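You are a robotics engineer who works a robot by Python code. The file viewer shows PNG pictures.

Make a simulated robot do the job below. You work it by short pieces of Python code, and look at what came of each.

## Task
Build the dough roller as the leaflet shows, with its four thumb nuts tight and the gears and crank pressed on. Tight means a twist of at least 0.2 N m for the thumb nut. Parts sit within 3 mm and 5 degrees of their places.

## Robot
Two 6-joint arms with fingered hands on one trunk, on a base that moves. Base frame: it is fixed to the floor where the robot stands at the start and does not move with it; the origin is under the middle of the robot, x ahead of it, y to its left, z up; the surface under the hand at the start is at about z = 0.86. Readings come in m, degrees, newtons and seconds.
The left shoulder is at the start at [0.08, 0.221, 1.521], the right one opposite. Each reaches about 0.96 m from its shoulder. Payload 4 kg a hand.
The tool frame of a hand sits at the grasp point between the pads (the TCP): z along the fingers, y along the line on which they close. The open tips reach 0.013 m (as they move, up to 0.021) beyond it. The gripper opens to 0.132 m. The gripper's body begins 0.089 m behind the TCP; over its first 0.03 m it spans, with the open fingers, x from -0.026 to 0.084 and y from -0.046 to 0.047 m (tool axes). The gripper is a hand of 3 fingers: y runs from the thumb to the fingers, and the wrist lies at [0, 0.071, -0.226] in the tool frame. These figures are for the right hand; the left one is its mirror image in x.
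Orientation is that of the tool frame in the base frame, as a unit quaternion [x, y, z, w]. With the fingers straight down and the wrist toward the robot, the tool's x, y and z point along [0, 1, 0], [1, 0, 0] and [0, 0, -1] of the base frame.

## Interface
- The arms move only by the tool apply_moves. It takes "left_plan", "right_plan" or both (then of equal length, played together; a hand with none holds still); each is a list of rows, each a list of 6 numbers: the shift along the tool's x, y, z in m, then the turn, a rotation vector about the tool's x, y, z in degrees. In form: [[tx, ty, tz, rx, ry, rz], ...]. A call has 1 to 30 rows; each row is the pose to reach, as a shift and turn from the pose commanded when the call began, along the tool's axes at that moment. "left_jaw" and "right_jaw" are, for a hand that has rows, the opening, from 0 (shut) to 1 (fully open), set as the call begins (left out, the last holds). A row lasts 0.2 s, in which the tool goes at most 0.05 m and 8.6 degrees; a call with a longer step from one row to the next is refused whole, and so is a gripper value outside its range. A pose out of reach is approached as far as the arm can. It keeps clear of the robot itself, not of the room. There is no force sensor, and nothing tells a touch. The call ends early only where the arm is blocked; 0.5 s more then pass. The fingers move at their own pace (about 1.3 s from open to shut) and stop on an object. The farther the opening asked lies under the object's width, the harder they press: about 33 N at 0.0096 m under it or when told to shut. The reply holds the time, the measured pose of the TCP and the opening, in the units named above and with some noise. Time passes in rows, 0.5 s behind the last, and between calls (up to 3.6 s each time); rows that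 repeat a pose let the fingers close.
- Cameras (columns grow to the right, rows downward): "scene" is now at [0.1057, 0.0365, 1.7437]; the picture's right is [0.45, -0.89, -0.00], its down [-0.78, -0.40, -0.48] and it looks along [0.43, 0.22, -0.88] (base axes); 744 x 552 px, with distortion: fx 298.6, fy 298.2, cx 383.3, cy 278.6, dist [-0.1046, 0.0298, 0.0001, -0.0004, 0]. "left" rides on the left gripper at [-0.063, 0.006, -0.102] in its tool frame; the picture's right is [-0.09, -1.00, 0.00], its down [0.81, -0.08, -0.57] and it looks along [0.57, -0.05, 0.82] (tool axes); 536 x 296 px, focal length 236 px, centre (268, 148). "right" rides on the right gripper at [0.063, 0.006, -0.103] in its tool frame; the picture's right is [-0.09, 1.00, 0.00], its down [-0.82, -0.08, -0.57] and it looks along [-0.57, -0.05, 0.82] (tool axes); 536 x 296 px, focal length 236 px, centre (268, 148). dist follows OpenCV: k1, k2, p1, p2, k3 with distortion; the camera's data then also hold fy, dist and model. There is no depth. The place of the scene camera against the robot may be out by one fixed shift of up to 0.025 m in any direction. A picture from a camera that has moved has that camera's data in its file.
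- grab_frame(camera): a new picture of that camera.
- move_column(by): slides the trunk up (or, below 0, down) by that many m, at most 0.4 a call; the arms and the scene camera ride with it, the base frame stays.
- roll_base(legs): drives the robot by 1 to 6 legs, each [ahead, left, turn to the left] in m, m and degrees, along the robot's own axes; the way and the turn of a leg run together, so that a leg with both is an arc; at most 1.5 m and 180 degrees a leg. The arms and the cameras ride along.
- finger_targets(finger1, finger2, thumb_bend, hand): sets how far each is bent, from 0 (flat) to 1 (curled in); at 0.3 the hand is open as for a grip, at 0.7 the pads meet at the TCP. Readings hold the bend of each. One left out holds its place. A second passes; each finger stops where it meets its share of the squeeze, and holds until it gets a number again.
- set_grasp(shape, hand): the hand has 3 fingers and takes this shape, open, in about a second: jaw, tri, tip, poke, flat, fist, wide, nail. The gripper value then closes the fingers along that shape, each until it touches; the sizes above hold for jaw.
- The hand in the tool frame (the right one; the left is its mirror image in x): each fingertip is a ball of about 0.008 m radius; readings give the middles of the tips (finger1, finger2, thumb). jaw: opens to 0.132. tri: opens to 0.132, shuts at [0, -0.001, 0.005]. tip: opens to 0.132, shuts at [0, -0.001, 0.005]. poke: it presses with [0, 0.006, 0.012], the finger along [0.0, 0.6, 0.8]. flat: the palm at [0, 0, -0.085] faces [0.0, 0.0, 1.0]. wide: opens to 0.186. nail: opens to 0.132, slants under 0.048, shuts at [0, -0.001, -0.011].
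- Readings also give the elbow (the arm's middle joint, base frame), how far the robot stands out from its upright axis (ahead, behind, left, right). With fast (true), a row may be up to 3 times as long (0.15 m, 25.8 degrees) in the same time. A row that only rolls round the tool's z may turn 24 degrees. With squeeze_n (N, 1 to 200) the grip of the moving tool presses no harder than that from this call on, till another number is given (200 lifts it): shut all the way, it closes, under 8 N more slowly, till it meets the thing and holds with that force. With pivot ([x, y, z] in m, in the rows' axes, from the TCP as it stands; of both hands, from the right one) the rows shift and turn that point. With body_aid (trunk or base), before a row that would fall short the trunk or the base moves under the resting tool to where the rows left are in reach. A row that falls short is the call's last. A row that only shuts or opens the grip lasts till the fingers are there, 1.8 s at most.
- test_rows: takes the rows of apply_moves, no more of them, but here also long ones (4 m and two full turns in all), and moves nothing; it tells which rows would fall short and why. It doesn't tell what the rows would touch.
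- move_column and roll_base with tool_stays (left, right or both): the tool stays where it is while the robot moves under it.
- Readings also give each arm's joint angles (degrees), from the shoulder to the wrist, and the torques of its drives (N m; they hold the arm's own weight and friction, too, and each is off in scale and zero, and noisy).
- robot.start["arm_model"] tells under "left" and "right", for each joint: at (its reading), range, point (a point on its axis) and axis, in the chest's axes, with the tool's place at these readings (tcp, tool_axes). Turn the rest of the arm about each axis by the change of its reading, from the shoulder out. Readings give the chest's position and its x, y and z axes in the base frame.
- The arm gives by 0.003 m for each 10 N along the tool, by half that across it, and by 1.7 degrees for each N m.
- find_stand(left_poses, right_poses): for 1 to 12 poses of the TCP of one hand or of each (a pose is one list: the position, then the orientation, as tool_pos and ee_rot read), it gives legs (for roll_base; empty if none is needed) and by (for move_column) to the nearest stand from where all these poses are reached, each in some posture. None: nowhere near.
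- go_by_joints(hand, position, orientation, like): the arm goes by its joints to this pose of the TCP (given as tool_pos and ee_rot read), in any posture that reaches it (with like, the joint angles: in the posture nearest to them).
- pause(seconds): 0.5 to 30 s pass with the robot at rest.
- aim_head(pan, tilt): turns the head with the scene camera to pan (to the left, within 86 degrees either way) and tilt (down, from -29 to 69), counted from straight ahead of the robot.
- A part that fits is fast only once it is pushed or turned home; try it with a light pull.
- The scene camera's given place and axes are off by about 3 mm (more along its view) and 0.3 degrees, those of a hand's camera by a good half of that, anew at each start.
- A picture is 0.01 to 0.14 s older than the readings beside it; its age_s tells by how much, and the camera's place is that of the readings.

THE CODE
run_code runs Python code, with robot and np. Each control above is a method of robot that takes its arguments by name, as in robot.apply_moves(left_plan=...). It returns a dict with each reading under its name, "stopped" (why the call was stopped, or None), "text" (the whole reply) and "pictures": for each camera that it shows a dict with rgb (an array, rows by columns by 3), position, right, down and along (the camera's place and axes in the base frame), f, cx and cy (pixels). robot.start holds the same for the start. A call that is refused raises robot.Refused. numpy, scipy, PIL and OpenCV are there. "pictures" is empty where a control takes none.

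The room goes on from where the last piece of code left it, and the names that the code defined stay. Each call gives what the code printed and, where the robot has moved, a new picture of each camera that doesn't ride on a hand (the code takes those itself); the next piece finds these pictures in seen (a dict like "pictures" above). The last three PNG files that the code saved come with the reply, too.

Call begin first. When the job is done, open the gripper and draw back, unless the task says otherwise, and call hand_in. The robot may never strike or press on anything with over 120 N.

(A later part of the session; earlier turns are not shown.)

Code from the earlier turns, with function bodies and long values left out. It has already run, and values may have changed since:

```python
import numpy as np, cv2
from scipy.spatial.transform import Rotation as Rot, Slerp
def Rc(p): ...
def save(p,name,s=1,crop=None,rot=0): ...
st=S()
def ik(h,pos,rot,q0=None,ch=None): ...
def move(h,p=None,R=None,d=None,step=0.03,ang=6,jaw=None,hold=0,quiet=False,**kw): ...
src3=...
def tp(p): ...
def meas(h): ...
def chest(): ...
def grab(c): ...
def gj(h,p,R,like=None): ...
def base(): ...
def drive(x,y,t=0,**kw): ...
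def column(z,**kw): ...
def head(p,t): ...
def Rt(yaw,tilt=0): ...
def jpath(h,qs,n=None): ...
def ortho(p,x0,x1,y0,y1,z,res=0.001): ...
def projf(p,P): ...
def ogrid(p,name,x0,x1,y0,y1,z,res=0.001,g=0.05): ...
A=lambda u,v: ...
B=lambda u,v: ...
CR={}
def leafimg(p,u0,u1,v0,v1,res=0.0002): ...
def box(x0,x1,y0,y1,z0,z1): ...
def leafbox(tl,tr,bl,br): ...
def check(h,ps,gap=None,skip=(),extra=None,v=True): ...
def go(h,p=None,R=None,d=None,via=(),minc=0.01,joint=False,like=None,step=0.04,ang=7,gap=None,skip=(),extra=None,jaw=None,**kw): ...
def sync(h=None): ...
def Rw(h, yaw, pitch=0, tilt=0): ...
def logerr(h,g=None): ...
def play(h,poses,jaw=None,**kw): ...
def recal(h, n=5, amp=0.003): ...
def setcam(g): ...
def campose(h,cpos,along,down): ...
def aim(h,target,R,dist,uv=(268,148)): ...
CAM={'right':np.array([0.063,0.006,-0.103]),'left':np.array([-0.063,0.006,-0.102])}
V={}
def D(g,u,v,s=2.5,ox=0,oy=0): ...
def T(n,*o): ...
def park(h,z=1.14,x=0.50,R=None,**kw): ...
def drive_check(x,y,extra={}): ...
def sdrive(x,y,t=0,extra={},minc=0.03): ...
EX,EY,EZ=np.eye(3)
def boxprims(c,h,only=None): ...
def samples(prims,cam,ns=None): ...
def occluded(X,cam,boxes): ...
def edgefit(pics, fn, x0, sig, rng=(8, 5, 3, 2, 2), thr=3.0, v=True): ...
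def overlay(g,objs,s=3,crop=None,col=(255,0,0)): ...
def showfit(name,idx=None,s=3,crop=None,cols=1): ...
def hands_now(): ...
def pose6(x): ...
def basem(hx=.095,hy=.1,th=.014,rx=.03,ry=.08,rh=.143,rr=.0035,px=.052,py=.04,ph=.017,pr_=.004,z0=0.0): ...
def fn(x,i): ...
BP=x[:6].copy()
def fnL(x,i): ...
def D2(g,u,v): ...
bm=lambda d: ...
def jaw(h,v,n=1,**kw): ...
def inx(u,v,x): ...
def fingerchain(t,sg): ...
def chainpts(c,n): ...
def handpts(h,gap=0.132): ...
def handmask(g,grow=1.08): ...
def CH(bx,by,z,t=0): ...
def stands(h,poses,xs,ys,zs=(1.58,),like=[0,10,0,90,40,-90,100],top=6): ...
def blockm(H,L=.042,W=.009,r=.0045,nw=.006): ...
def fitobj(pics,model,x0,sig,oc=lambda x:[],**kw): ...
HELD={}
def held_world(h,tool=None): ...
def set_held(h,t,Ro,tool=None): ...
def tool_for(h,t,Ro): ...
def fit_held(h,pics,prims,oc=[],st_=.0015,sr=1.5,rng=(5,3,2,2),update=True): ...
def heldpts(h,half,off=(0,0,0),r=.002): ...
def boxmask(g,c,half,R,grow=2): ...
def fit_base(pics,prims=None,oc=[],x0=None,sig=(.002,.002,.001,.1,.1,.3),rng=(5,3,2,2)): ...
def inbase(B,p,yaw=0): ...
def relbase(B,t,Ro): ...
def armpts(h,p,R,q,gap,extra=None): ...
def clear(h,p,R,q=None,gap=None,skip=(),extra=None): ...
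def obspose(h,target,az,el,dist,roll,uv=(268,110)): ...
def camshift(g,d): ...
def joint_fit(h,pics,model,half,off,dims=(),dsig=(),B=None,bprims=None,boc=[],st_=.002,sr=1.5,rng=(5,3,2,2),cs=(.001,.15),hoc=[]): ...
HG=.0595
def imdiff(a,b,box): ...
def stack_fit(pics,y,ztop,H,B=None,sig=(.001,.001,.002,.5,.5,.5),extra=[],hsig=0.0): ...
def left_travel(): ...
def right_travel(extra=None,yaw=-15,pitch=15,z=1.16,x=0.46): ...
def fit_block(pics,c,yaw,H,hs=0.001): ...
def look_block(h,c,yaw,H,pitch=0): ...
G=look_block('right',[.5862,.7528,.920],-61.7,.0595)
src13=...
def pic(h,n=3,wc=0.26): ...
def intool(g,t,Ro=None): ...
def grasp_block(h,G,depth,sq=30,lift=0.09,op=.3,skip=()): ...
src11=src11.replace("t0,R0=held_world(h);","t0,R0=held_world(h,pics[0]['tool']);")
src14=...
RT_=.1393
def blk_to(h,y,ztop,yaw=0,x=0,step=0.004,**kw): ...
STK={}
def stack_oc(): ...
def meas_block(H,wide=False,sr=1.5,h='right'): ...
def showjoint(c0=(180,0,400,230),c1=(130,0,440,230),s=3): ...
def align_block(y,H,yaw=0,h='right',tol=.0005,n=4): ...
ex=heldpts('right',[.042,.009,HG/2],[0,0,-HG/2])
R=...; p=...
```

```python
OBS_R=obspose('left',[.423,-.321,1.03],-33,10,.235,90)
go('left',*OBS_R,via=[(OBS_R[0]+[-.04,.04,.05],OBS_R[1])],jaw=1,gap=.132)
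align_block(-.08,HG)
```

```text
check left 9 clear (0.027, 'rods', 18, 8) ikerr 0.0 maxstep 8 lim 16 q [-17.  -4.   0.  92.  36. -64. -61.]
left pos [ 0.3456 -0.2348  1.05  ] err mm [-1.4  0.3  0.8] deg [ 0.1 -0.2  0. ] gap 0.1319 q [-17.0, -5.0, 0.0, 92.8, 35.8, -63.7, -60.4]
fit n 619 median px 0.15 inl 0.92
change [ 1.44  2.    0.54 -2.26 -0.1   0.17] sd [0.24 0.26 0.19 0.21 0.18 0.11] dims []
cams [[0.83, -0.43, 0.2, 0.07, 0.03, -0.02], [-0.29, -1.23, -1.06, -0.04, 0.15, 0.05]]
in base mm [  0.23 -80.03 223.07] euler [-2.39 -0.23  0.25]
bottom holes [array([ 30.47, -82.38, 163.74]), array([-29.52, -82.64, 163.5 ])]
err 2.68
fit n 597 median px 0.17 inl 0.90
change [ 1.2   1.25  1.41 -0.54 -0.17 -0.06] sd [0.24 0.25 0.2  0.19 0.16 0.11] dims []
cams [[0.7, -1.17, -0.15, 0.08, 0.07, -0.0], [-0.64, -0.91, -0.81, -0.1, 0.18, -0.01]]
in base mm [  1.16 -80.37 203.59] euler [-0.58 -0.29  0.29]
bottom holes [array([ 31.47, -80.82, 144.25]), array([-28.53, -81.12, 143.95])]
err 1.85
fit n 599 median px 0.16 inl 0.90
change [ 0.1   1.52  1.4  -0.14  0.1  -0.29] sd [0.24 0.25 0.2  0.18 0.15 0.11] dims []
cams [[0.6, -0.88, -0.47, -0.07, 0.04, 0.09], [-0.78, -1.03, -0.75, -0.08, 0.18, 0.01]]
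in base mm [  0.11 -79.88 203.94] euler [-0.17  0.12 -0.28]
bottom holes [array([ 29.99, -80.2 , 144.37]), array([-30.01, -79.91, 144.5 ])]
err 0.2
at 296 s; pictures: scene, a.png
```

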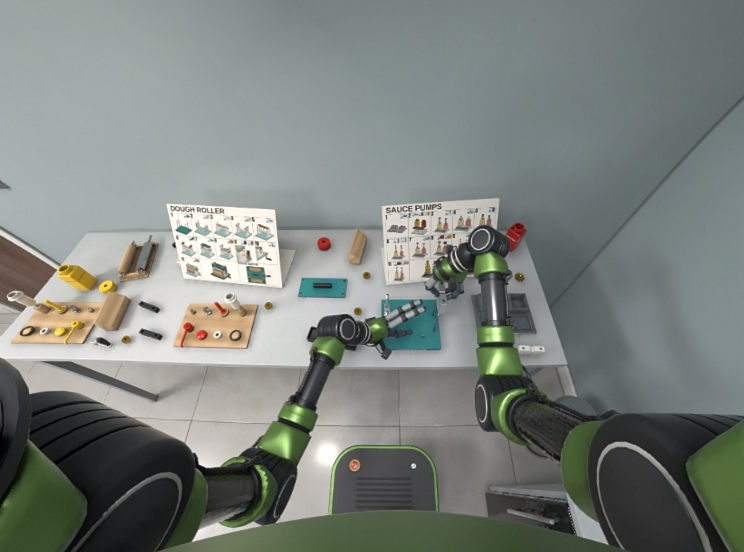

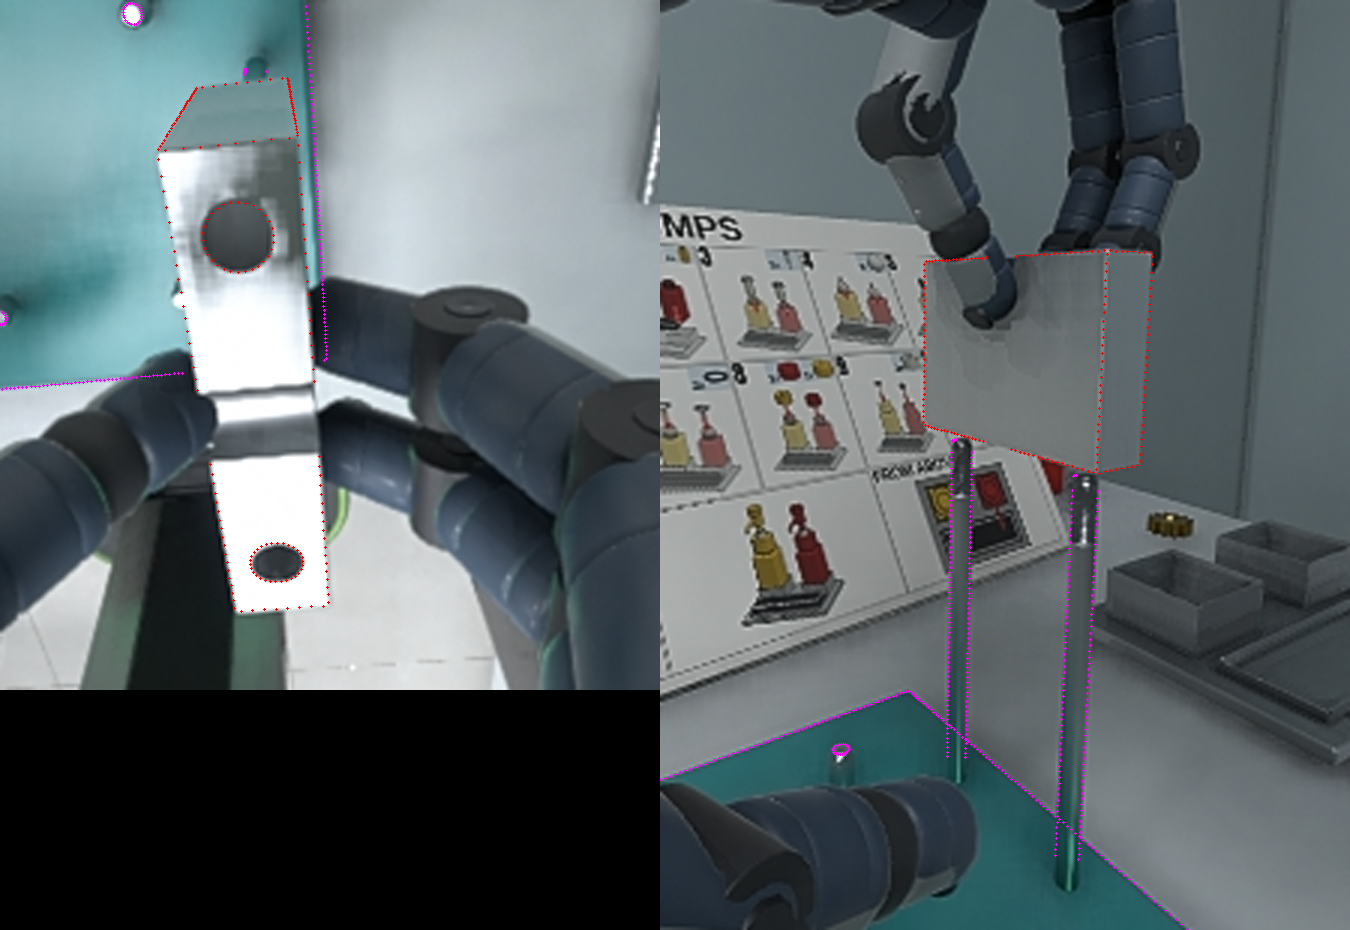

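```python
src15=r'''
def insert_block(y,H,z0,yaw=0,h='right',op=.3,back=True):
    o='left' if h=='right' else 'right'
    p0,R0=st.cmd[h];tq=np.array(st.r[h+'_joint torques'])
    move(h,d=[0,0,-.014],step=.002,hold=1)
    t,Ro,hl=meas_block(H,sr=1,h=h);zb=np.mean([x[2] for x in hl]);print('torque change',(np.array(st.r[h+'_joint torques'])-tq).round(2))
    assert max(x[2] for x in hl)<RT_-.005,'not on'
    if back:
        al=st.pp[1]['along'].copy();al[2]=0;move(o,d=-al*.03,quiet=True)
    dz=zb-z0
    move(h,d=[0,0,-(dz-.004)],step=.006,hold=1);print(st.r[h+'_joint torques'])
    move(h,d=[0,0,-.0038],step=.002,hold=1);print(st.r[h+'_joint torques'])
    jaw(h,op);p=st.cmd[h][0];move(h,d=[0,0,.02],step=.01,quiet=True);move(h,np.r_[p[:2],1.06],step=.025)
    STK[y]=z0+H
'''
open('h15.py','w').write(src15);exec(src15)
insert_block(-.08,HG,.0015)
a=pic('right');b=pic('left');save(np.vstack([a['rgb'],b['rgb']]),'a.png',2)
```

```text
right pos [ 0.4222 -0.3221  1.0579] err mm [-0.1 -2.3 -1.5] deg [-0.   0.2 -0. ] gap 0.0154 q [1.7, 16.1, 0.0, 89.4, 41.1, -101.7, 98.3]
fit n 543 median px 0.19 inl 0.83
change [-0.35  1.14  0.78  0.87  0.09 -1.31] sd [0.24 0.26 0.23 0.45 0.23 0.13] dims []
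cams [[0.34, -0.37, -0.72, 0.02, 0.08, 0.07], [-0.65, -0.97, -0.62, -0.07, 0.18, -0.0]]
in base mm [ -0.36 -80.29 189.68] euler [ 0.66  0.35 -1.51]
bottom holes [array([ 29.29, -80.39, 130.  ]), array([-30.69, -78.81, 130.36])]
torque change [-0.44  0.28 -0.07  0.04 -0.04  0.16 -0.05]
right pos [ 0.4211 -0.3217  0.9345] err mm [-1.2 -1.9 -0.3] deg [-0.   0.2 -0.1] gap 0.0154 q [1.8, 16.7, 0.0, 67.7, 40.3, -85.7, 84.6]
[-0.27, 20.56, -2.27, 7.55, 0.49, 0.15, -0.2]
right pos [ 0.4219 -0.3226  0.9294] err mm [-0.4 -2.8 -1.6] deg [-0.   0.2 -0. ] gap 0.0155 q [1.8, 16.9, 0.0, 66.8, 40.3, -85.1, 84.1]
[-0.51, 19.68, -2.42, 7.66, 0.4, 0.26, -0.16]
right pos [ 0.4218 -0.3217  1.0588] err mm [-0.5 -1.9 -1.2] deg [0.1 0.  0. ] gap 0.0394 q [1.8, 16.1, 0.0, 89.5, 41.1, -101.7, 98.3]
at 307 s; pictures: scene, a.png
```

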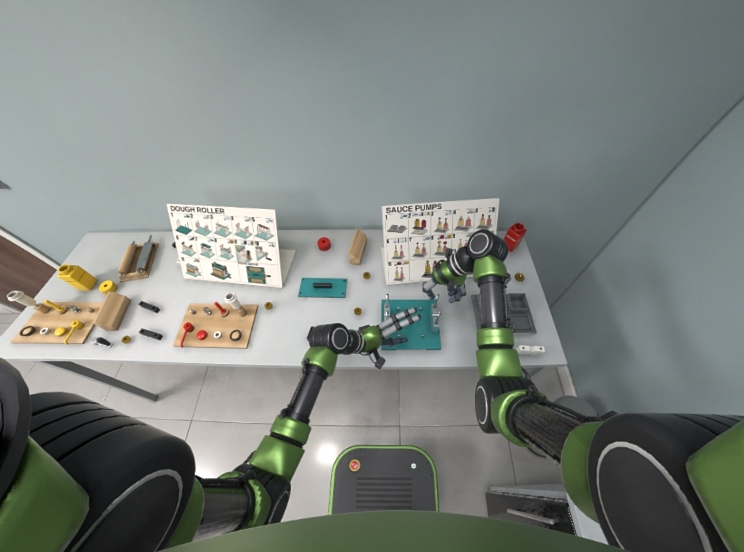

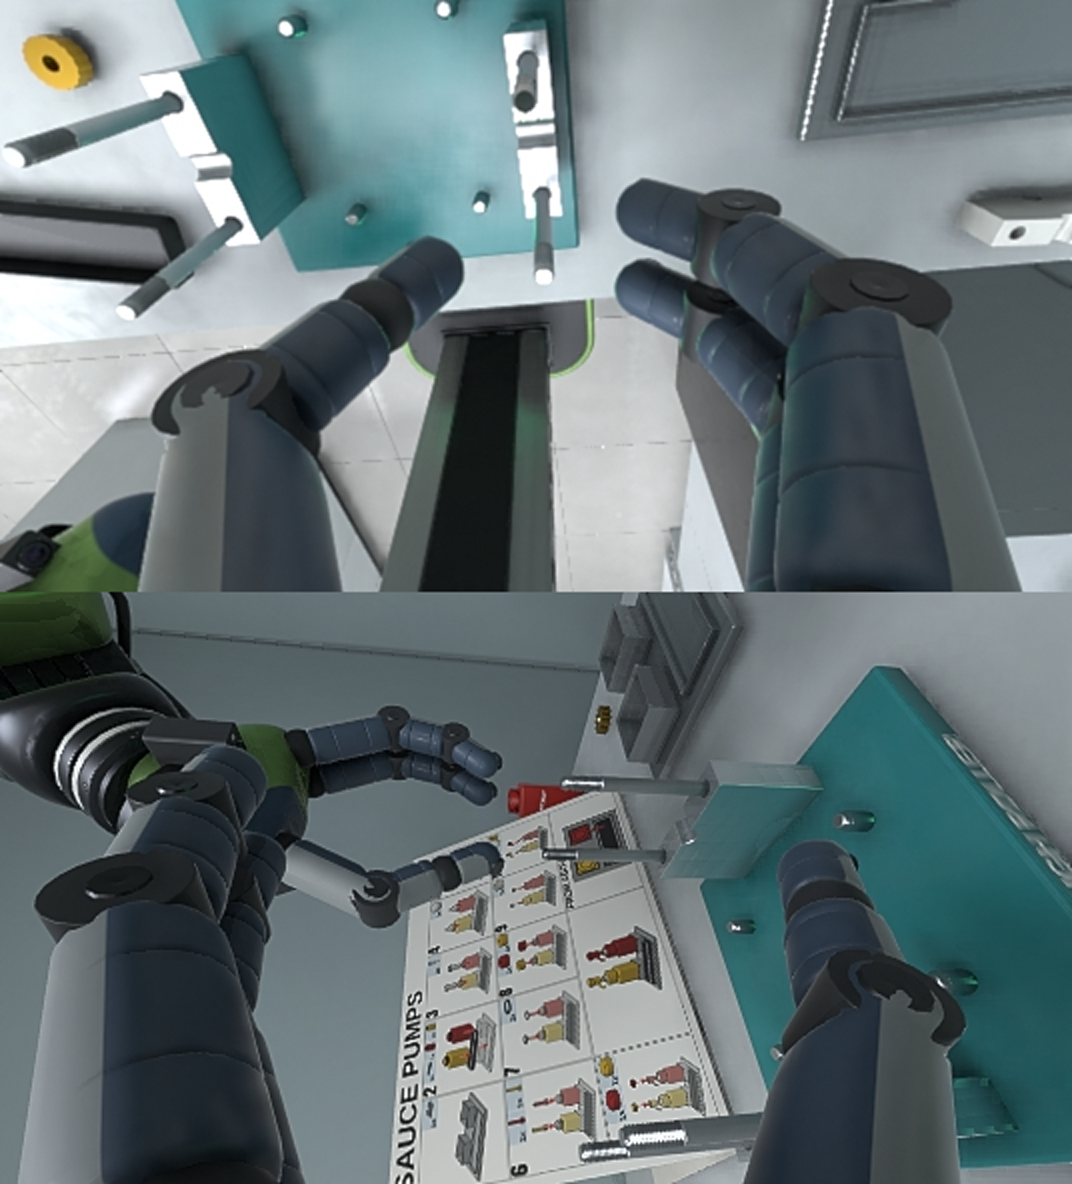

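```python
STK[-.08]=.0615
R=Rw('right',12,0)
_=stands('right',[([.712,.866,.895],R),([.712,.866,1.03],R)],(.08,.15,.22),(.9,1.0,1.1),top=3)
R=Rw('right',-90,0)
_=stands('right',[([.423,-.241,.935],R),([.423,-.241,1.07],R)],(-.18,-.1,-.02),(.12,.2,.3),top=4)
left_travel();right_travel()
sdrive(0.15,0.98)
go('right',[0.70,0.87,1.02],Rw('right',12,30),jaw=.8);recal('right');P=[pic('right')]
go('right',[0.71,0.866,1.0],Rw('right',12,0));P.append(pic('right'))
go('right',[0.70,0.90,0.99],Rw('right',12,15));P.append(pic('right'))
save(np.vstack([p['rgb'] for p in P]),'a.png',1.7)
```

```text
(np.float64(19.5), 0.15, 0.9, 1.58, [-13, 26, 0, 47, 42, -76, 80], [-13, 21, 0, 78, 40, -96, 97])
(np.float64(17.6), 0.22, 0.9, 1.58, [-16, 12, 0, 67, 41, -80, 86], [-16, 10, 0, 93, 40, -97, 101])
(np.float64(11.4), 0.15, 1.0, 1.58, [-2, 22, 0, 52, 39, -84, 73], [-2, 18, 0, 81, 41, -104, 89])
(np.float64(33.7), -0.02, 0.3, 1.58, [48, 9, 0, 79, 32, -62, 123], [47, 9, 0, 100, 28, -81, 135])
(np.float64(32.2), -0.1, 0.3, 1.58, [41, 19, 0, 65, 30, -55, 128], [41, 18, 0, 88, 25, -75, 140])
(np.float64(26.7), -0.02, 0.2, 1.58, [37, -2, 0, 91, 27, -58, 135], [37, -1, 0, 112, 23, -79, 145])
(np.float64(21.7), -0.1, 0.2, 1.58, [31, 8, 0, 79, 24, -54, 141], [30, 9, 0, 100, 20, -75, 150])
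check left 9 clear (0.06, 'rods', 18, 0) ikerr 0.0 maxstep 7 lim 13 q [  32.   -0.    0.  106.   52. -102.  -86.]
left pos [0.3502 0.0636 1.1906] err mm [-1.4  1.   0.6] deg [-0.  -0.1 -0.3] gap 0.1319 q [32.7, -1.0, 0.0, 107.0, 51.9, -102.7, -86.8]
check right 5 clear (0.067, 'rods', 18, 0) ikerr 0.0 maxstep 11 lim 8 q [  13.   -3.    0.  130.   41. -106.  105.]
right pos [ 0.3118 -0.3992  1.1591] err mm [ 0.2 -1.8 -0.9] deg [-0.1 -0.2 -0.1] gap 0.0394 q [13.8, -3.8, 0.0, 130.6, 41.5, -105.8, 104.9]
drive clear (0.098, 'rpump', 18, 'left')
STOPPED: stopped in leg 1: the robot was blocked (the scanner: something stands in the base's way); the commanded pose is now the measured one
base [ 0.1629  0.9587 -1.    ]
check right 6 clear (0.066, 'cradle', 9, 5) ikerr 0.0 maxstep 7 lim 15 q [ -7.  -1.   0.  99.  44. -77.  71.]
right pos [0.7022 0.8687 1.0196] err mm [ 2.2 -1.3 -0.4] deg [ 0.1  0.1 -0.1] gap 0.1048 q [-6.8, -1.5, 0.0, 99.8, 44.2, -77.5, 71.1]
recal right 10 [ 2.08 -2.09 -0.87] [ 0.05  0.03 -0.05]
check right 5 clear (0.051, 'cradle', 18, 4) ikerr 0.0 maxstep 6 lim 18 q [ -8.  18.   0.  76.  40. -97.  89.]
right pos [0.71   0.8656 1.0007] err mm [ 0.  -0.4  0.7] deg [ 0.1 -0.  -0.2] gap 0.1048 q [-7.8, 17.3, 0.0, 78.1, 40.4, -97.3, 89.5]
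check right 3 clear (0.039, 'cradle', 9, 2) ikerr 0.0 maxstep 5 lim 22 q [-12.   8.   0.  87.  41. -83.  83.]
right pos [0.7007 0.9006 0.9907] err mm [0.7 0.6 0.7] deg [ 0.1  0.  -0.2] gap 0.1048 q [-11.8, 7.4, 0.0, 88.4, 40.7, -83.5, 83.2]
at 330 s; pictures: scene, a.png
```

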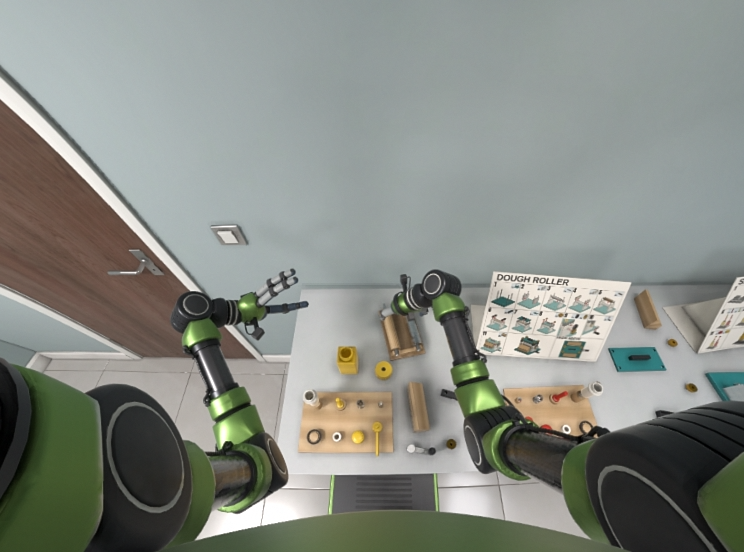

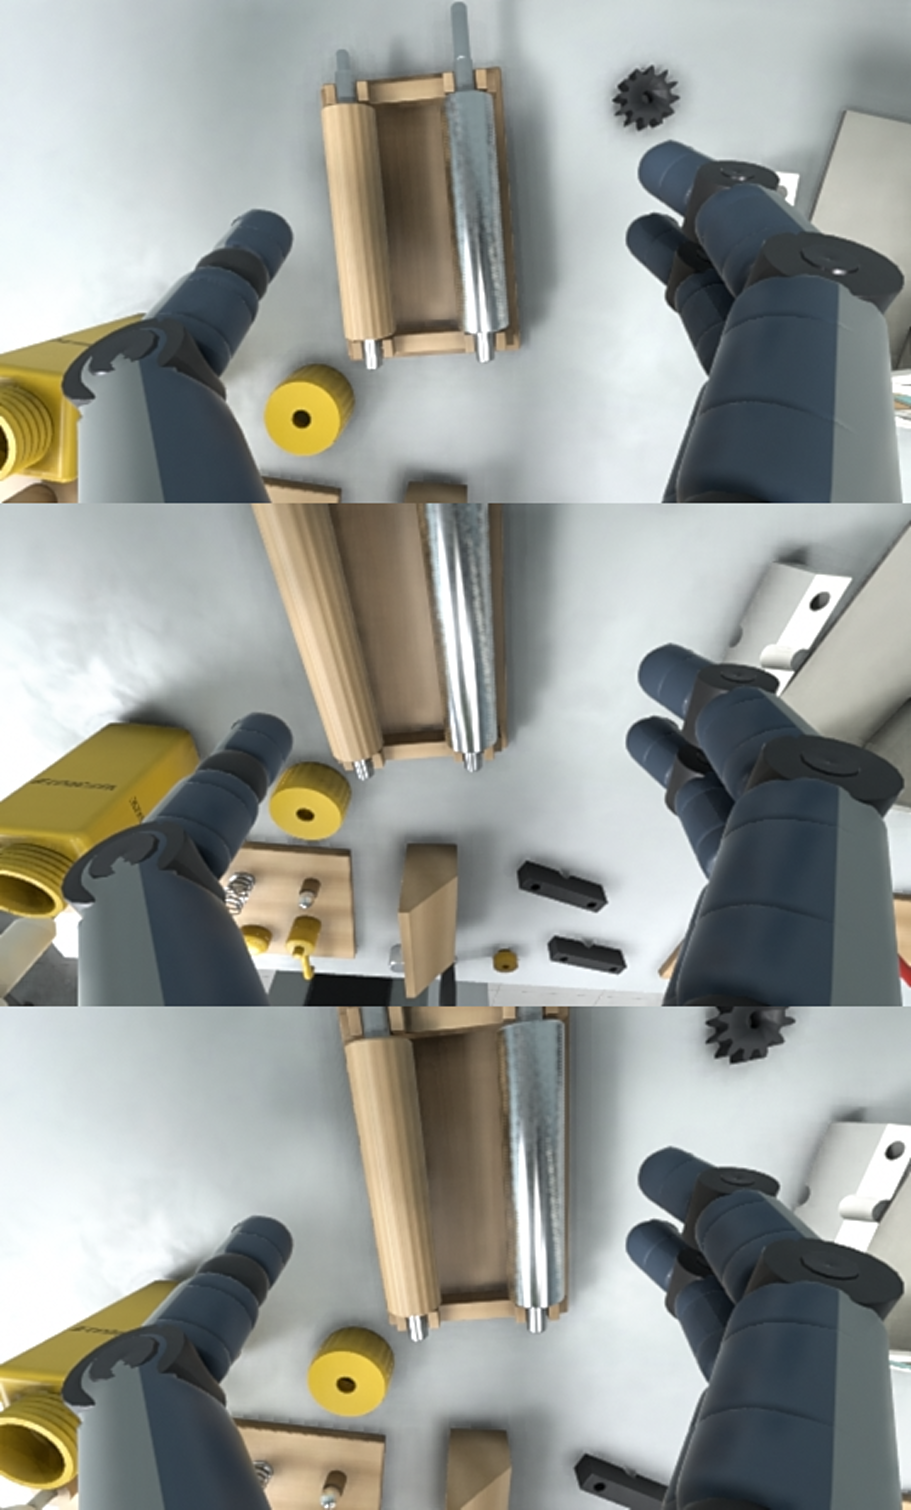

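```python
src16=r'''
def rollerm(r=.016,L=.07,j0=.089,j1=.092,e=.128,rj=.005,rs=.004,ends=True):
    P=[('cyl',[-L+.002,0,0],[L-.002,0,0],r),('cyl',[-j0+.001,0,0],[-L-.002,0,0],rj),('cyl',[L+.002,0,0],[j1-.001,0,0],rj),('cyl',[j1+.001,0,0],[e-.001,0,0],rs)]
    if ends:P+=[('rim',[L,0,0],EX,r),('rim',[-L,0,0],-EX,r),('rim',[-j0,0,0],-EX,rj),('rim',[e,0,0],EX,rs)]
    return P
def rolloc(r=.016,L=.07): return [([0,0,0],[L,r*.8,r*.6]),([0,0,0],[L,r*.6,r*.8])]
'''
open('h16.py','w').write(src16);exec(src16)
for g in V.values():setcam(g)
def fitroll(pics,x0,dims,dsig,rng=(7,4,2,2)):
    def fn(x,i): return camshift(pics[i],x[13+6*i:19+6*i]),[(rollerm(*x[6:13]),*pose6(x),rolloc())]
    x=edgefit(pics,fn,np.r_[x0,dims,np.zeros(6*len(pics))],np.r_[.003,.003,.002,0,.3,2,dsig,np.tile([.0006]*3+[.06]*3,len(pics))],rng=rng);print(x[:13].round(4),st.fit['sd'][:13].round(4));return x
u=np.array([np.cos(np.radians(11.8)),np.sin(np.radians(11.8)),0])
xs=fitroll(P+[V['roll']],np.r_[np.array([.6175,.8457,.893])+u*.089,0,0,11.8],[.016,.07,.089,.092,.127,.005,.004],[.001,.002,.002,0,.003,.0005,.0005])
f=st.fit;A=np.hstack([overlay(*f['fn'](xs,i),3,(170,0,350,230)) for i in(0,2)])
xw=fitroll(P+[V['roll']],np.r_[np.array([.6027,.9161,.893])+u*.089,0,0,11.8],[.016,.07,.089,.092,.106,.005,.004],[.001,.002,.002,0,.003,.0005,.0005])
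f=st.fit;save(np.hstack([A,overlay(*f['fn'](xw,0),3,(170,0,350,230))]),'a.png')
```

```text
fit n 521 median px 0.20 inl 0.89
[ 0.7073  0.8635  0.8913  0.     -0.0199 12.2128  0.0158  0.0691  0.0906  0.092   0.1225  0.0051  0.0046] [0.0004 0.0003 0.0014 0.     0.2502 0.0564 0.0001 0.0004 0.0006 0.     0.0008 0.0002 0.0001]
fit n 520 median px 0.15 inl 0.90
[ 0.6921  0.9335  0.8911  0.      0.1393 12.1896  0.0159  0.0689  0.0907  0.092   0.1036  0.0053  0.0038] [0.0004 0.0004 0.0014 0.     0.246  0.0858 0.0001 0.0004 0.0006 0.     0.0007 0.0001 0.0002]
at 330 s; pictures: a.png
```

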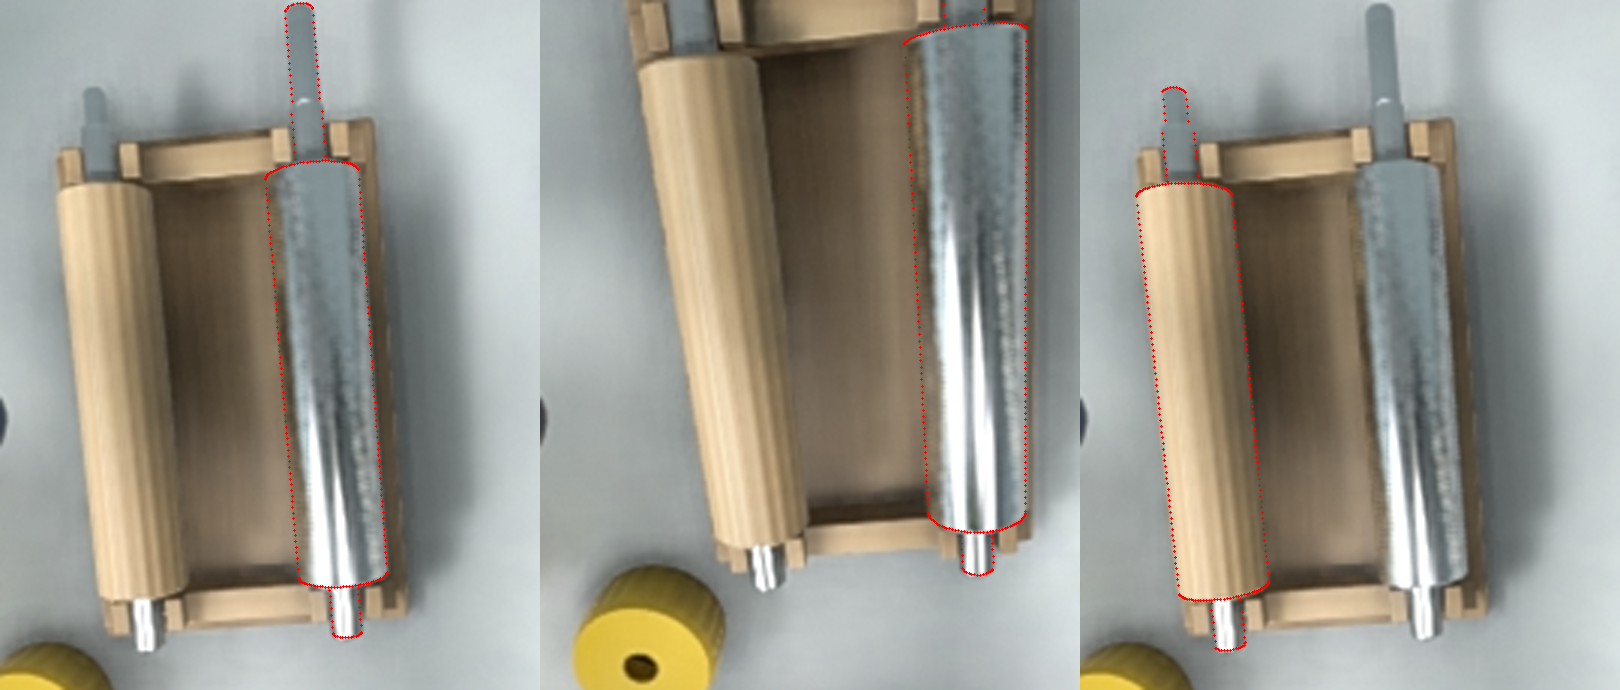

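```python
src3=src3.replace("print('base',base());return r","print('base',base())\n    if r.get('stopped'): raise RuntimeError('drive stopped')\n    return r");open('h3.py','w').write(src3)
exec(src3[src3.index('def drive'):src3.index('def column')])
RS=[.016,.069,.091,.092,.123,.005,.0045];RW=[.016,.069,.091,.092,.104,.005,.004]
src17=r'''
def grasp_roller(x,dims,off=.002,sq=200):
    h='right';R=Rw(h,x[5],0);c=np.array(x[:3]);c[2]=.8915;u=pose6(x)[0].apply([1,0,0])
    go(h,c+u*off+[0,0,.05],R,jaw=.34,gap=.045,skip=('cradle',))
    go(h,c+u*off+[0,0,.003],R,step=.01,gap=.045,skip=('cradle',));a=pic(h)
    y=edgefit([a],lambda z,i:(a,[(rollerm(*dims),*pose6(z),rolloc())]),np.r_[c,0,0,x[5]],[.002,.002,.001,0,.1,1],rng=(6,4,2,2))
    d=intool(a,y[:3])-[-off,0,.002];print('offset in tool',(d*1e3).round(2),y[5]);assert np.linalg.norm(d)<.005
    im=overlay(*st.fit['fn'](y,0),2)
    move(h,d=R.apply(d),hold=1);jaw(h,0,squeeze_n=sq);print('gap',st.r[h+'_finger_gap'],st.r[h+'_fingertips'],st.r[h+'_joint torques'])
    HELD[h]=(np.array([-off,0,.002]),R.inv()*Rot.from_euler('z',x[5],degrees=True))
    move(h,d=[0,0,.02],step=.005,quiet=True);move(h,d=[0,0,.05],step=.015,hold=1);b=pic(h);print('gap',st.r[h+'_finger_gap'],st.r[h+'_joint torques'])
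    fit_held(h,[b],rollerm(*dims),rolloc(),sr=[0,1.5,1.5],rng=(7,5,3,2,2));print(HELD[h][0],HELD[h][1].as_euler('xyz',degrees=True))
    save(np.vstack([im,overlay(*st.fit['fn'](st.fit['x'],0),2)]),'a.png')
'''
open('h17.py','w').write(src17);exec(src17)
grasp_roller(xs,RS)
```

```text
check right 3 clear (0.063, 'table', 0, 2) ikerr 0.0 maxstep 9 lim 26 q [ -8.  19.   0.  65.  40. -89.  82.]
right pos [0.71   0.8633 0.9425] err mm [ 0.7 -0.6  1. ] deg [-0.2  0.3  0.1] gap 0.0519 q [-7.7, 18.3, 0.0, 66.8, 39.6, -89.9, 82.7]
check right 5 clear (0.016, 'table', 0, 4) ikerr 0.0 maxstep 4 lim 27 q [ -7.  22.   0.  53.  40. -82.  76.]
right pos [0.7092 0.8636 0.8939] err mm [-0.1 -0.3 -0.6] deg [-0.2  0.   0.1] gap 0.0443 q [-7.6, 21.0, 0.0, 54.7, 40.0, -82.5, 76.5]
fit n 91 median px 0.17 inl 0.85
offset in tool [-0.31 -0.14  2.87] 12.13032558675124
right pos [0.7096 0.8643 0.8914] err mm [ 0.7  0.3 -0.2] deg [-0.2  0.   0.1] gap 0.0443 q [-7.7, 21.2, 0.0, 53.8, 40.1, -82.0, 76.2]
gap 0.0284 [[0.0118, 0.0208, 0.0045], [-0.0116, 0.0207, 0.0054], [0.0002, -0.0193, 0.0017]] [-0.53, 22.34, -2.35, 8.34, 0.55, -0.2, -0.12]
right pos [0.7089 0.8644 0.9614] err mm [ 0.   0.5 -0.2] deg [-0.2  0.   0.1] gap 0.0285 q [-7.8, 17.6, 0.0, 71.3, 39.7, -92.6, 85.1]
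gap 0.0285 [-0.51, 22.98, -2.42, 8.46, 0.62, -0.03, -0.14]
fit n 73 median px 0.25 inl 0.90
held change mm [ 0.47  1.22 -0.5 ] deg [ 0.    0.97 -0.  ] sd [0.79 0.08 0.44 0.   0.42 0.09]
[-0.0015  0.0012  0.0015] [180.      -0.972    0.0047]
at 338 s; pictures: scene, a.png
```

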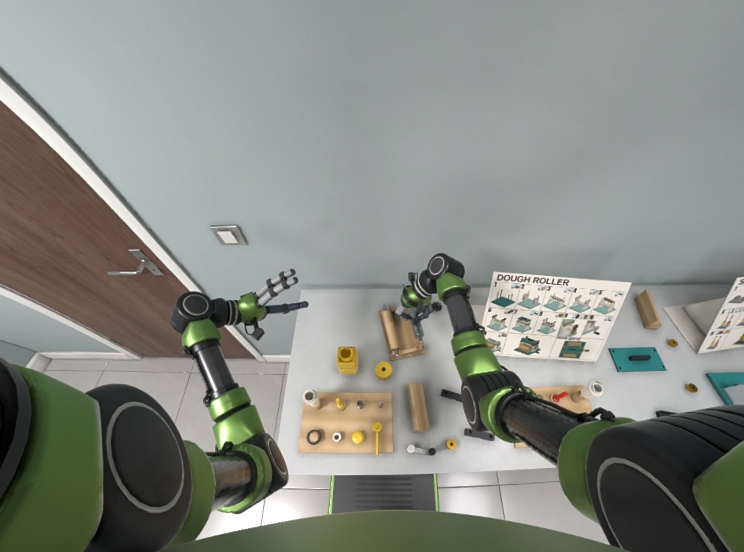

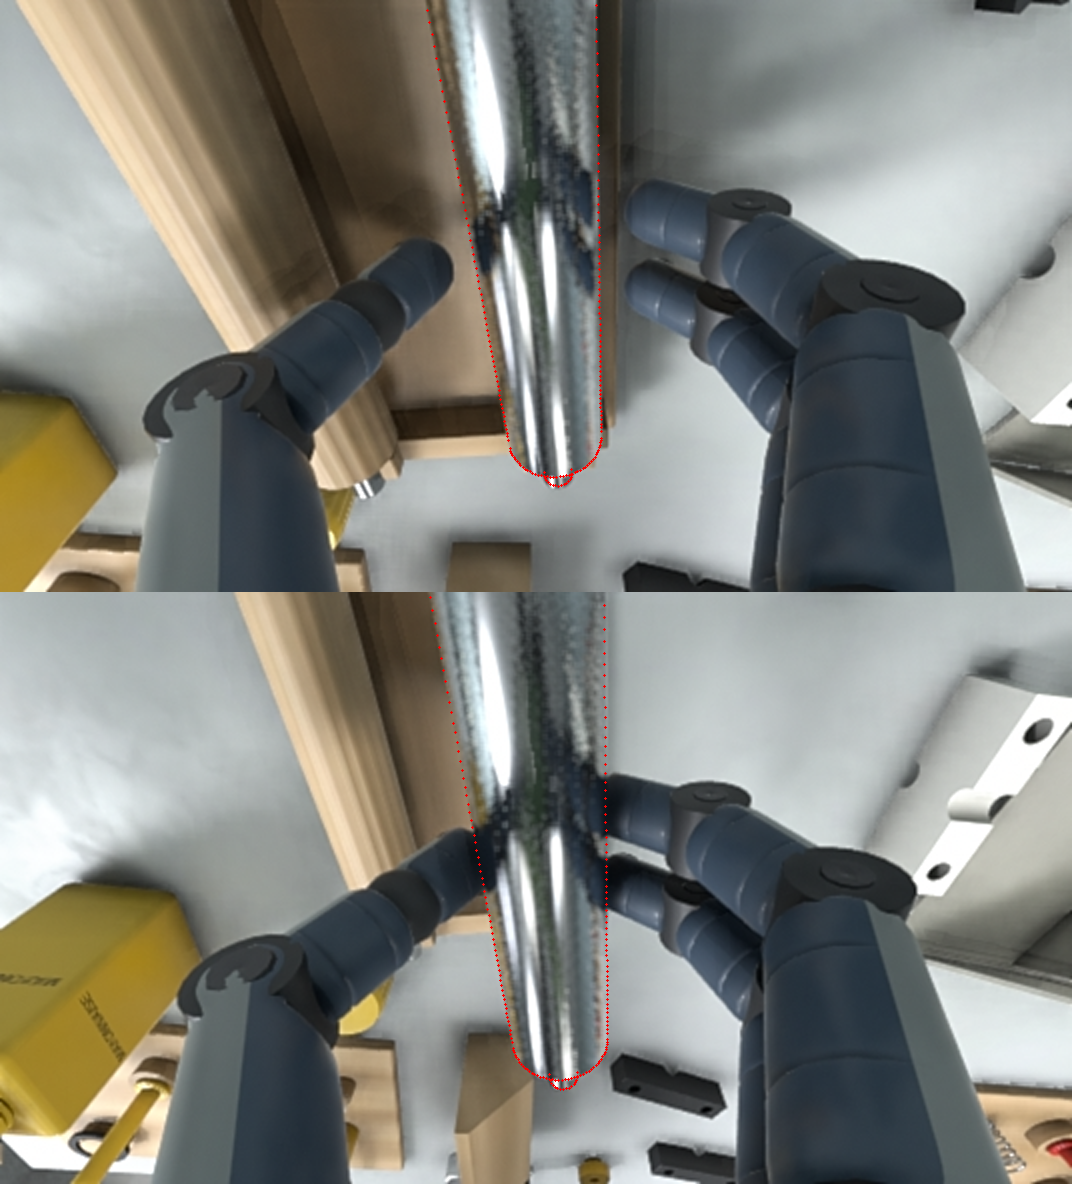

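```python
def rollpts(h,dims):
    t,Rh=HELD[h];P=[[x,0,0,.016] for x in np.linspace(-.06,.06,7)]+[[x,0,0,.005] for x in(-.088,.088,dims[4]-.004)];P=np.array(P)
    return np.c_[t+Rh.apply(P[:,:3]),P[:,3]]
ex=rollpts('right',RS)
go('right',d=[0,0,.09],extra=ex)
go('right',[0.60,0.78,1.12],Rw('right',-55,0),extra=ex,step=.03,ang=6)
sdrive(-0.07,0.18,extra={'right':ex})
p,R=tool_for('right',*inbase(BP,[0,0,.185],-90))
go('right',p+[0,0,.04],R,extra=ex);go('right',p,R,extra=ex)
for az,el,dist in((-60,20,.3),(-45,20,.3),(-70,30,.3),(-60,30,.33),(-30,20,.3)):
    p,R=obspose('left',[.423,-.241,0.97],az,el,dist,90);q,e=ik('left',p,R);print(az,p,q.round(0),round(e,1),clear('left',p,R,q,.132))
print(st.r['right_finger_gap'])
```

```text
check right 3 clear (0.038, 'cradle', 41, 0) ikerr 0.0 maxstep 5 lim 11 q [  -7.   18.    0.   85.   41. -104.   94.]
right pos [0.709  0.8652 1.0515] err mm [ 0.   1.2 -0.1] deg [-0.2  0.   0.1] gap 0.0278 q [-7.8, 17.5, 0.0, 86.4, 41.1, -104.0, 94.9]
check right 12 clear (0.088, 'wall', 44, 0) ikerr 0.0 maxstep 5 lim 13 q [ -1.  -6.   0. 127.  22. -86. 150.]
right pos [0.5993 0.7805 1.1201] err mm [-0.7  0.5  0.1] deg [ 0.2 -0.1  0.2] gap 0.0277 q [-1.2, -6.9, 0.0, 127.8, 21.8, -86.4, 150.7]
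drive clear (0.092, 'rpump', 44, 'right')
base [-0.0692  0.1823  0.1   ]
check right 7 clear (0.064, 'rods', 41, 6) ikerr 0.0 maxstep 5 lim 20 q [ 30.   6.   0. 110.  19. -80. 152.]
right pos [ 0.4234 -0.2443  1.0997] err mm [-0.9 -1.4 -1.7] deg [ 0.3  0.2 -0.1] gap 0.0279 q [30.8, 5.5, 0.0, 110.8, 19.1, -81.0, 151.8]
check right 1 clear (0.024, 'rods', 41, 0) ikerr 0.0 maxstep 7 lim 22 q [ 30.   4.   0. 106.  19. -74. 150.]
right pos [ 0.4244 -0.2437  1.0605] err mm [ 0.1 -0.8 -0.9] deg [ 0.3  0.2 -0.1] gap 0.0279 q [30.9, 3.6, 0.0, 106.0, 19.6, -74.8, 149.5]
-60 [ 0.3756 -0.0769  1.03  ] [-36.  18.   0.  66.  33. -73. -64.] 0.0 (0.065, 'drip', 18)
-45 [ 0.3347 -0.0948  1.03  ] [-45.   8.   0.  80.  26. -64. -40.] 0.0 (0.067, 'drip', 18)
-70 [ 0.4092 -0.0834  1.0579] [-34.  33.   0.  51.  28. -86. -69.] 0.0 (0.075, 'other', 0)
-60 [ 0.3733 -0.0636  1.0727] [-36.  19.   0.  76.  28. -90. -54.] 0.0 (0.083, 'other', 9)
-30 [ 0.2999 -0.1226  1.03  ] [-57.   4.   0.  84.  12. -56. -10.] 0.0 (0.069, 'other', 41)
0.0279
at 350 s; pictures: scene
```

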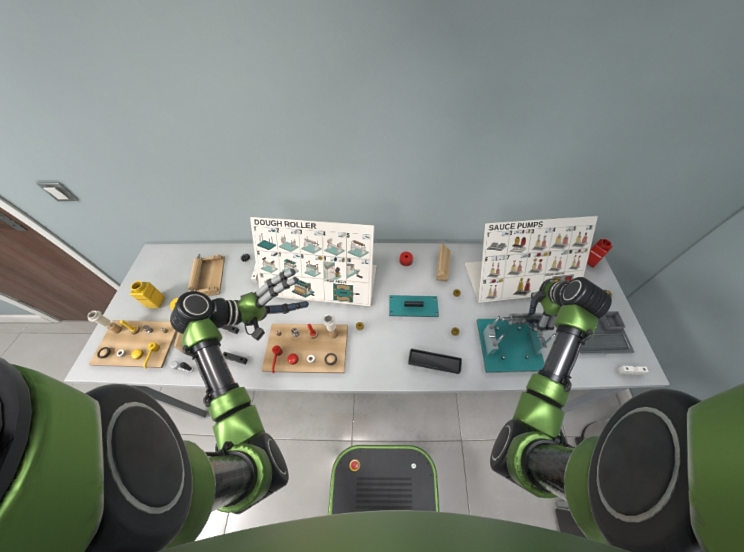

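```python
OBS_M=obspose('left',[.423,-.235,0.97],-32,15,.28,90)
go('left',*OBS_M,via=[(OBS_M[0]+[0,.08,.06],OBS_M[1])])
src18=r'''
def meas_roller(dims,wide=False):
    a=pic('right');b=pic('left');st.pp=(a,b)
    t,Ro=joint_fit('right',[a,b],lambda d:rollerm(*dims),[.069,.015,.015],[0,0,0],st_=.002,sr=[0,1,1],rng=(9,6,4,2,2) if wide else (6,3,2,2),boc=stack_oc(),cs=(.001,.12),hoc=rolloc())
    E=[relbase(BP,t+Ro.apply([s*.08,0,0]),Ro)[0] for s in(1,-1)];print('journals',[(e*1e3).round(2) for e in E]);return t,Ro,E
'''
open('h18.py','w').write(src18);exec(src18)
t,Ro,E=meas_roller(RS,True);set_held('right',t,Ro)
blk_to('right',0,.0615+.028,-90,step=.01)
t,Ro,E=meas_roller(RS);showjoint((100,0,440,296),(100,0,440,296))
```

```text
check left 15 clear (0.064, 'table', 18, 14) ikerr 0.0 maxstep 8 lim 16 q [-55.   5.   0.  77.  14. -46. -17.]
left pos [ 0.3139 -0.124   1.0101] err mm [-0.8 -1.2 -0.1] deg [0.1 0.1 0. ] gap 0.1319 q [-55.5, 5.0, 0.0, 77.8, 13.6, -46.8, -16.7]
fit n 617 median px 0.20 inl 0.81
change [ 1.56  0.22  0.16  0.   -2.56  0.03] sd [0.2  0.25 0.16 0.   0.1  0.09] dims []
cams [[-0.11, -0.97, -0.33, -0.07, -0.01, -0.04], [-0.06, -1.31, -0.06, 0.11, 0.16, 0.01]]
in base mm [  0.38  -1.83 183.45] euler [ -0.23  -2.12 -89.96]
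journals [array([  0.43, -81.77, 186.42]), array([  0.33,  78.12, 180.49])]
right pos [ 0.4233 -0.2427  0.9664] err mm [-0.4 -1.6 -1.1] deg [ 0.2 -0.1 -0. ] gap 0.0279 q [31.6, 2.3, 0.0, 91.7, 24.0, -60.9, 143.2]
fit n 595 median px 0.21 inl 0.83
change [ 0.56  2.13  1.9   0.   -0.36 -0.05] sd [0.11 0.2  0.16 0.   0.13 0.09] dims []
cams [[-0.63, -1.04, -0.12, -0.09, 0.06, 0.03], [0.17, -1.15, -0.42, 0.07, 0.11, -0.04]]
in base mm [ 0.03  1.28 89.73] euler [  0.08  -0.21 -89.99]
journals [array([  0.04, -78.72,  90.02]), array([ 0.02, 81.28, 89.44])]
at 357 s; pictures: scene, a.png
```

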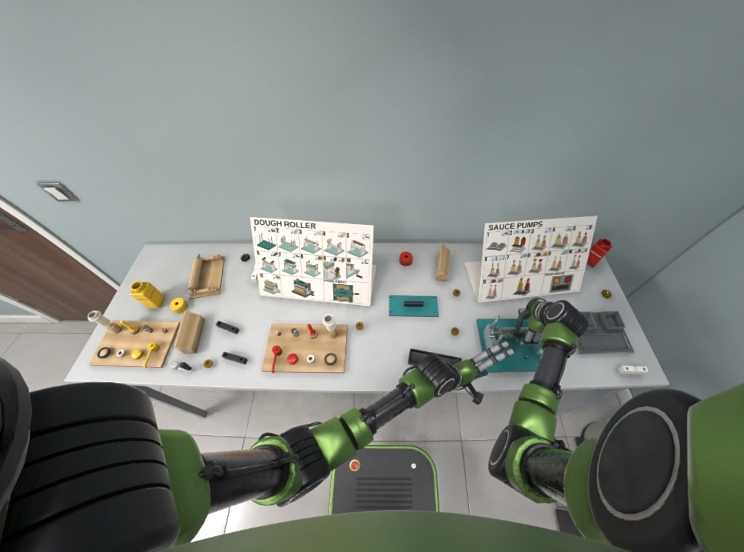

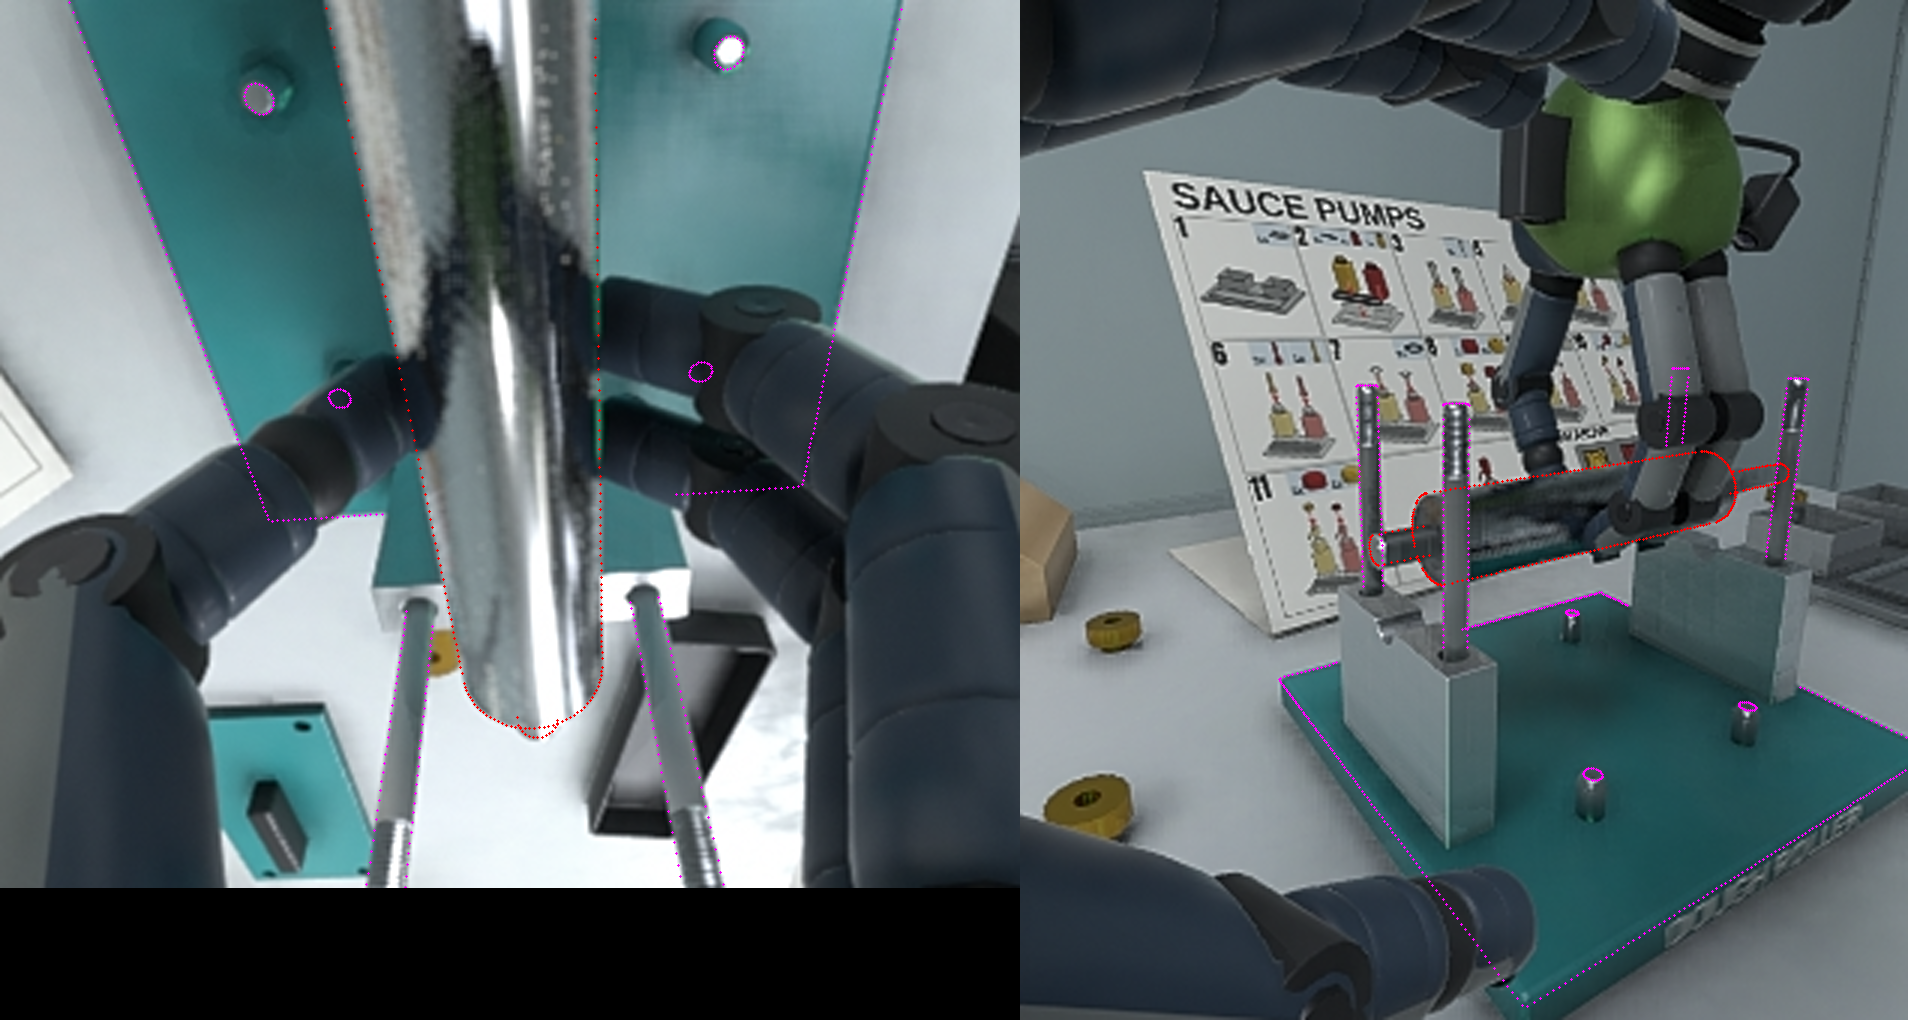

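```python
set_held('right',t,Ro);blk_to('right',0,.0615+.020,-90)
t,Ro,E=meas_roller(RS)
assert abs(E[0][1]+E[1][1])/2<.0012
move('right',d=[0,0,-.010],step=.003,hold=1);t,Ro,E=meas_roller(RS)
zb=(E[0][2]+E[1][2])/2;assert abs(zb-.0715)<.002 and abs(E[0][2]-E[1][2])<.003
set_held('right',t,Ro);blk_to('right',0,.0612,-90,step=.002)
t,Ro,E=meas_roller(RS);showjoint((100,0,440,296),(100,0,440,296))
```

```text
right pos [ 0.4236 -0.2434  0.9572] err mm [-0.1 -0.9 -2.1] deg [ 0.2 -0.  -0. ] gap 0.0279 q [31.7, 2.6, 0.0, 90.1, 24.3, -59.9, 142.6]
fit n 584 median px 0.22 inl 0.83
change [ 0.57  0.64  1.91  0.   -0.39 -0.18] sd [0.11 0.2  0.16 0.   0.12 0.1 ] dims []
cams [[-0.61, -1.19, -0.14, -0.1, 0.05, 0.01], [0.11, -1.08, -0.4, 0.07, 0.11, -0.04]]
in base mm [ 0.36  0.42 81.84] euler [ -0.01  -0.31 -90.16]
journals [array([  0.14, -79.58,  82.28]), array([ 0.58, 80.42, 81.41])]
right pos [ 0.4226 -0.2426  0.9487] err mm [-1.1 -0.2 -0.6] deg [ 0.2  0.1 -0. ] gap 0.0279 q [31.8, 2.6, 0.0, 88.4, 24.8, -58.5, 141.7]
fit n 525 median px 0.26 inl 0.83
change [ 0.44  1.32  2.13  0.   -0.53 -0.36] sd [0.11 0.23 0.17 0.   0.14 0.1 ] dims []
cams [[-0.62, -0.84, -0.05, -0.07, 0.01, 0.02], [0.1, -1.07, -0.82, 0.02, 0.05, -0.04]]
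in base mm [-0.54  0.52 72.54] euler [ -0.12  -0.45 -90.3 ]
journals [array([ -0.96, -79.48,  73.17]), array([-0.11, 80.51, 71.91])]
right pos [ 0.422  -0.2433  0.938 ] err mm [-2.2 -0.4  0.1] deg [ 0.3  0.  -0.3] gap 0.0279 q [32.0, 3.1, 0.0, 86.0, 25.8, -57.2, 140.6]
fit n 494 median px 0.28 inl 0.81
change [ 1.2   0.65  1.09  0.   -0.35 -0.42] sd [0.12 0.25 0.2  0.   0.17 0.11] dims []
cams [[-0.11, -0.95, -0.16, -0.07, 0.1, -0.04], [-0.05, -0.99, -0.54, 0.05, 0.04, -0.03]]
in base mm [-0.32  0.02 61.76] euler [ -0.11  -0.18 -90.64]
journals [array([ -1.21, -79.98,  62.01]), array([ 0.58, 80.01, 61.51])]
at 361 s; pictures: scene, a.png
```

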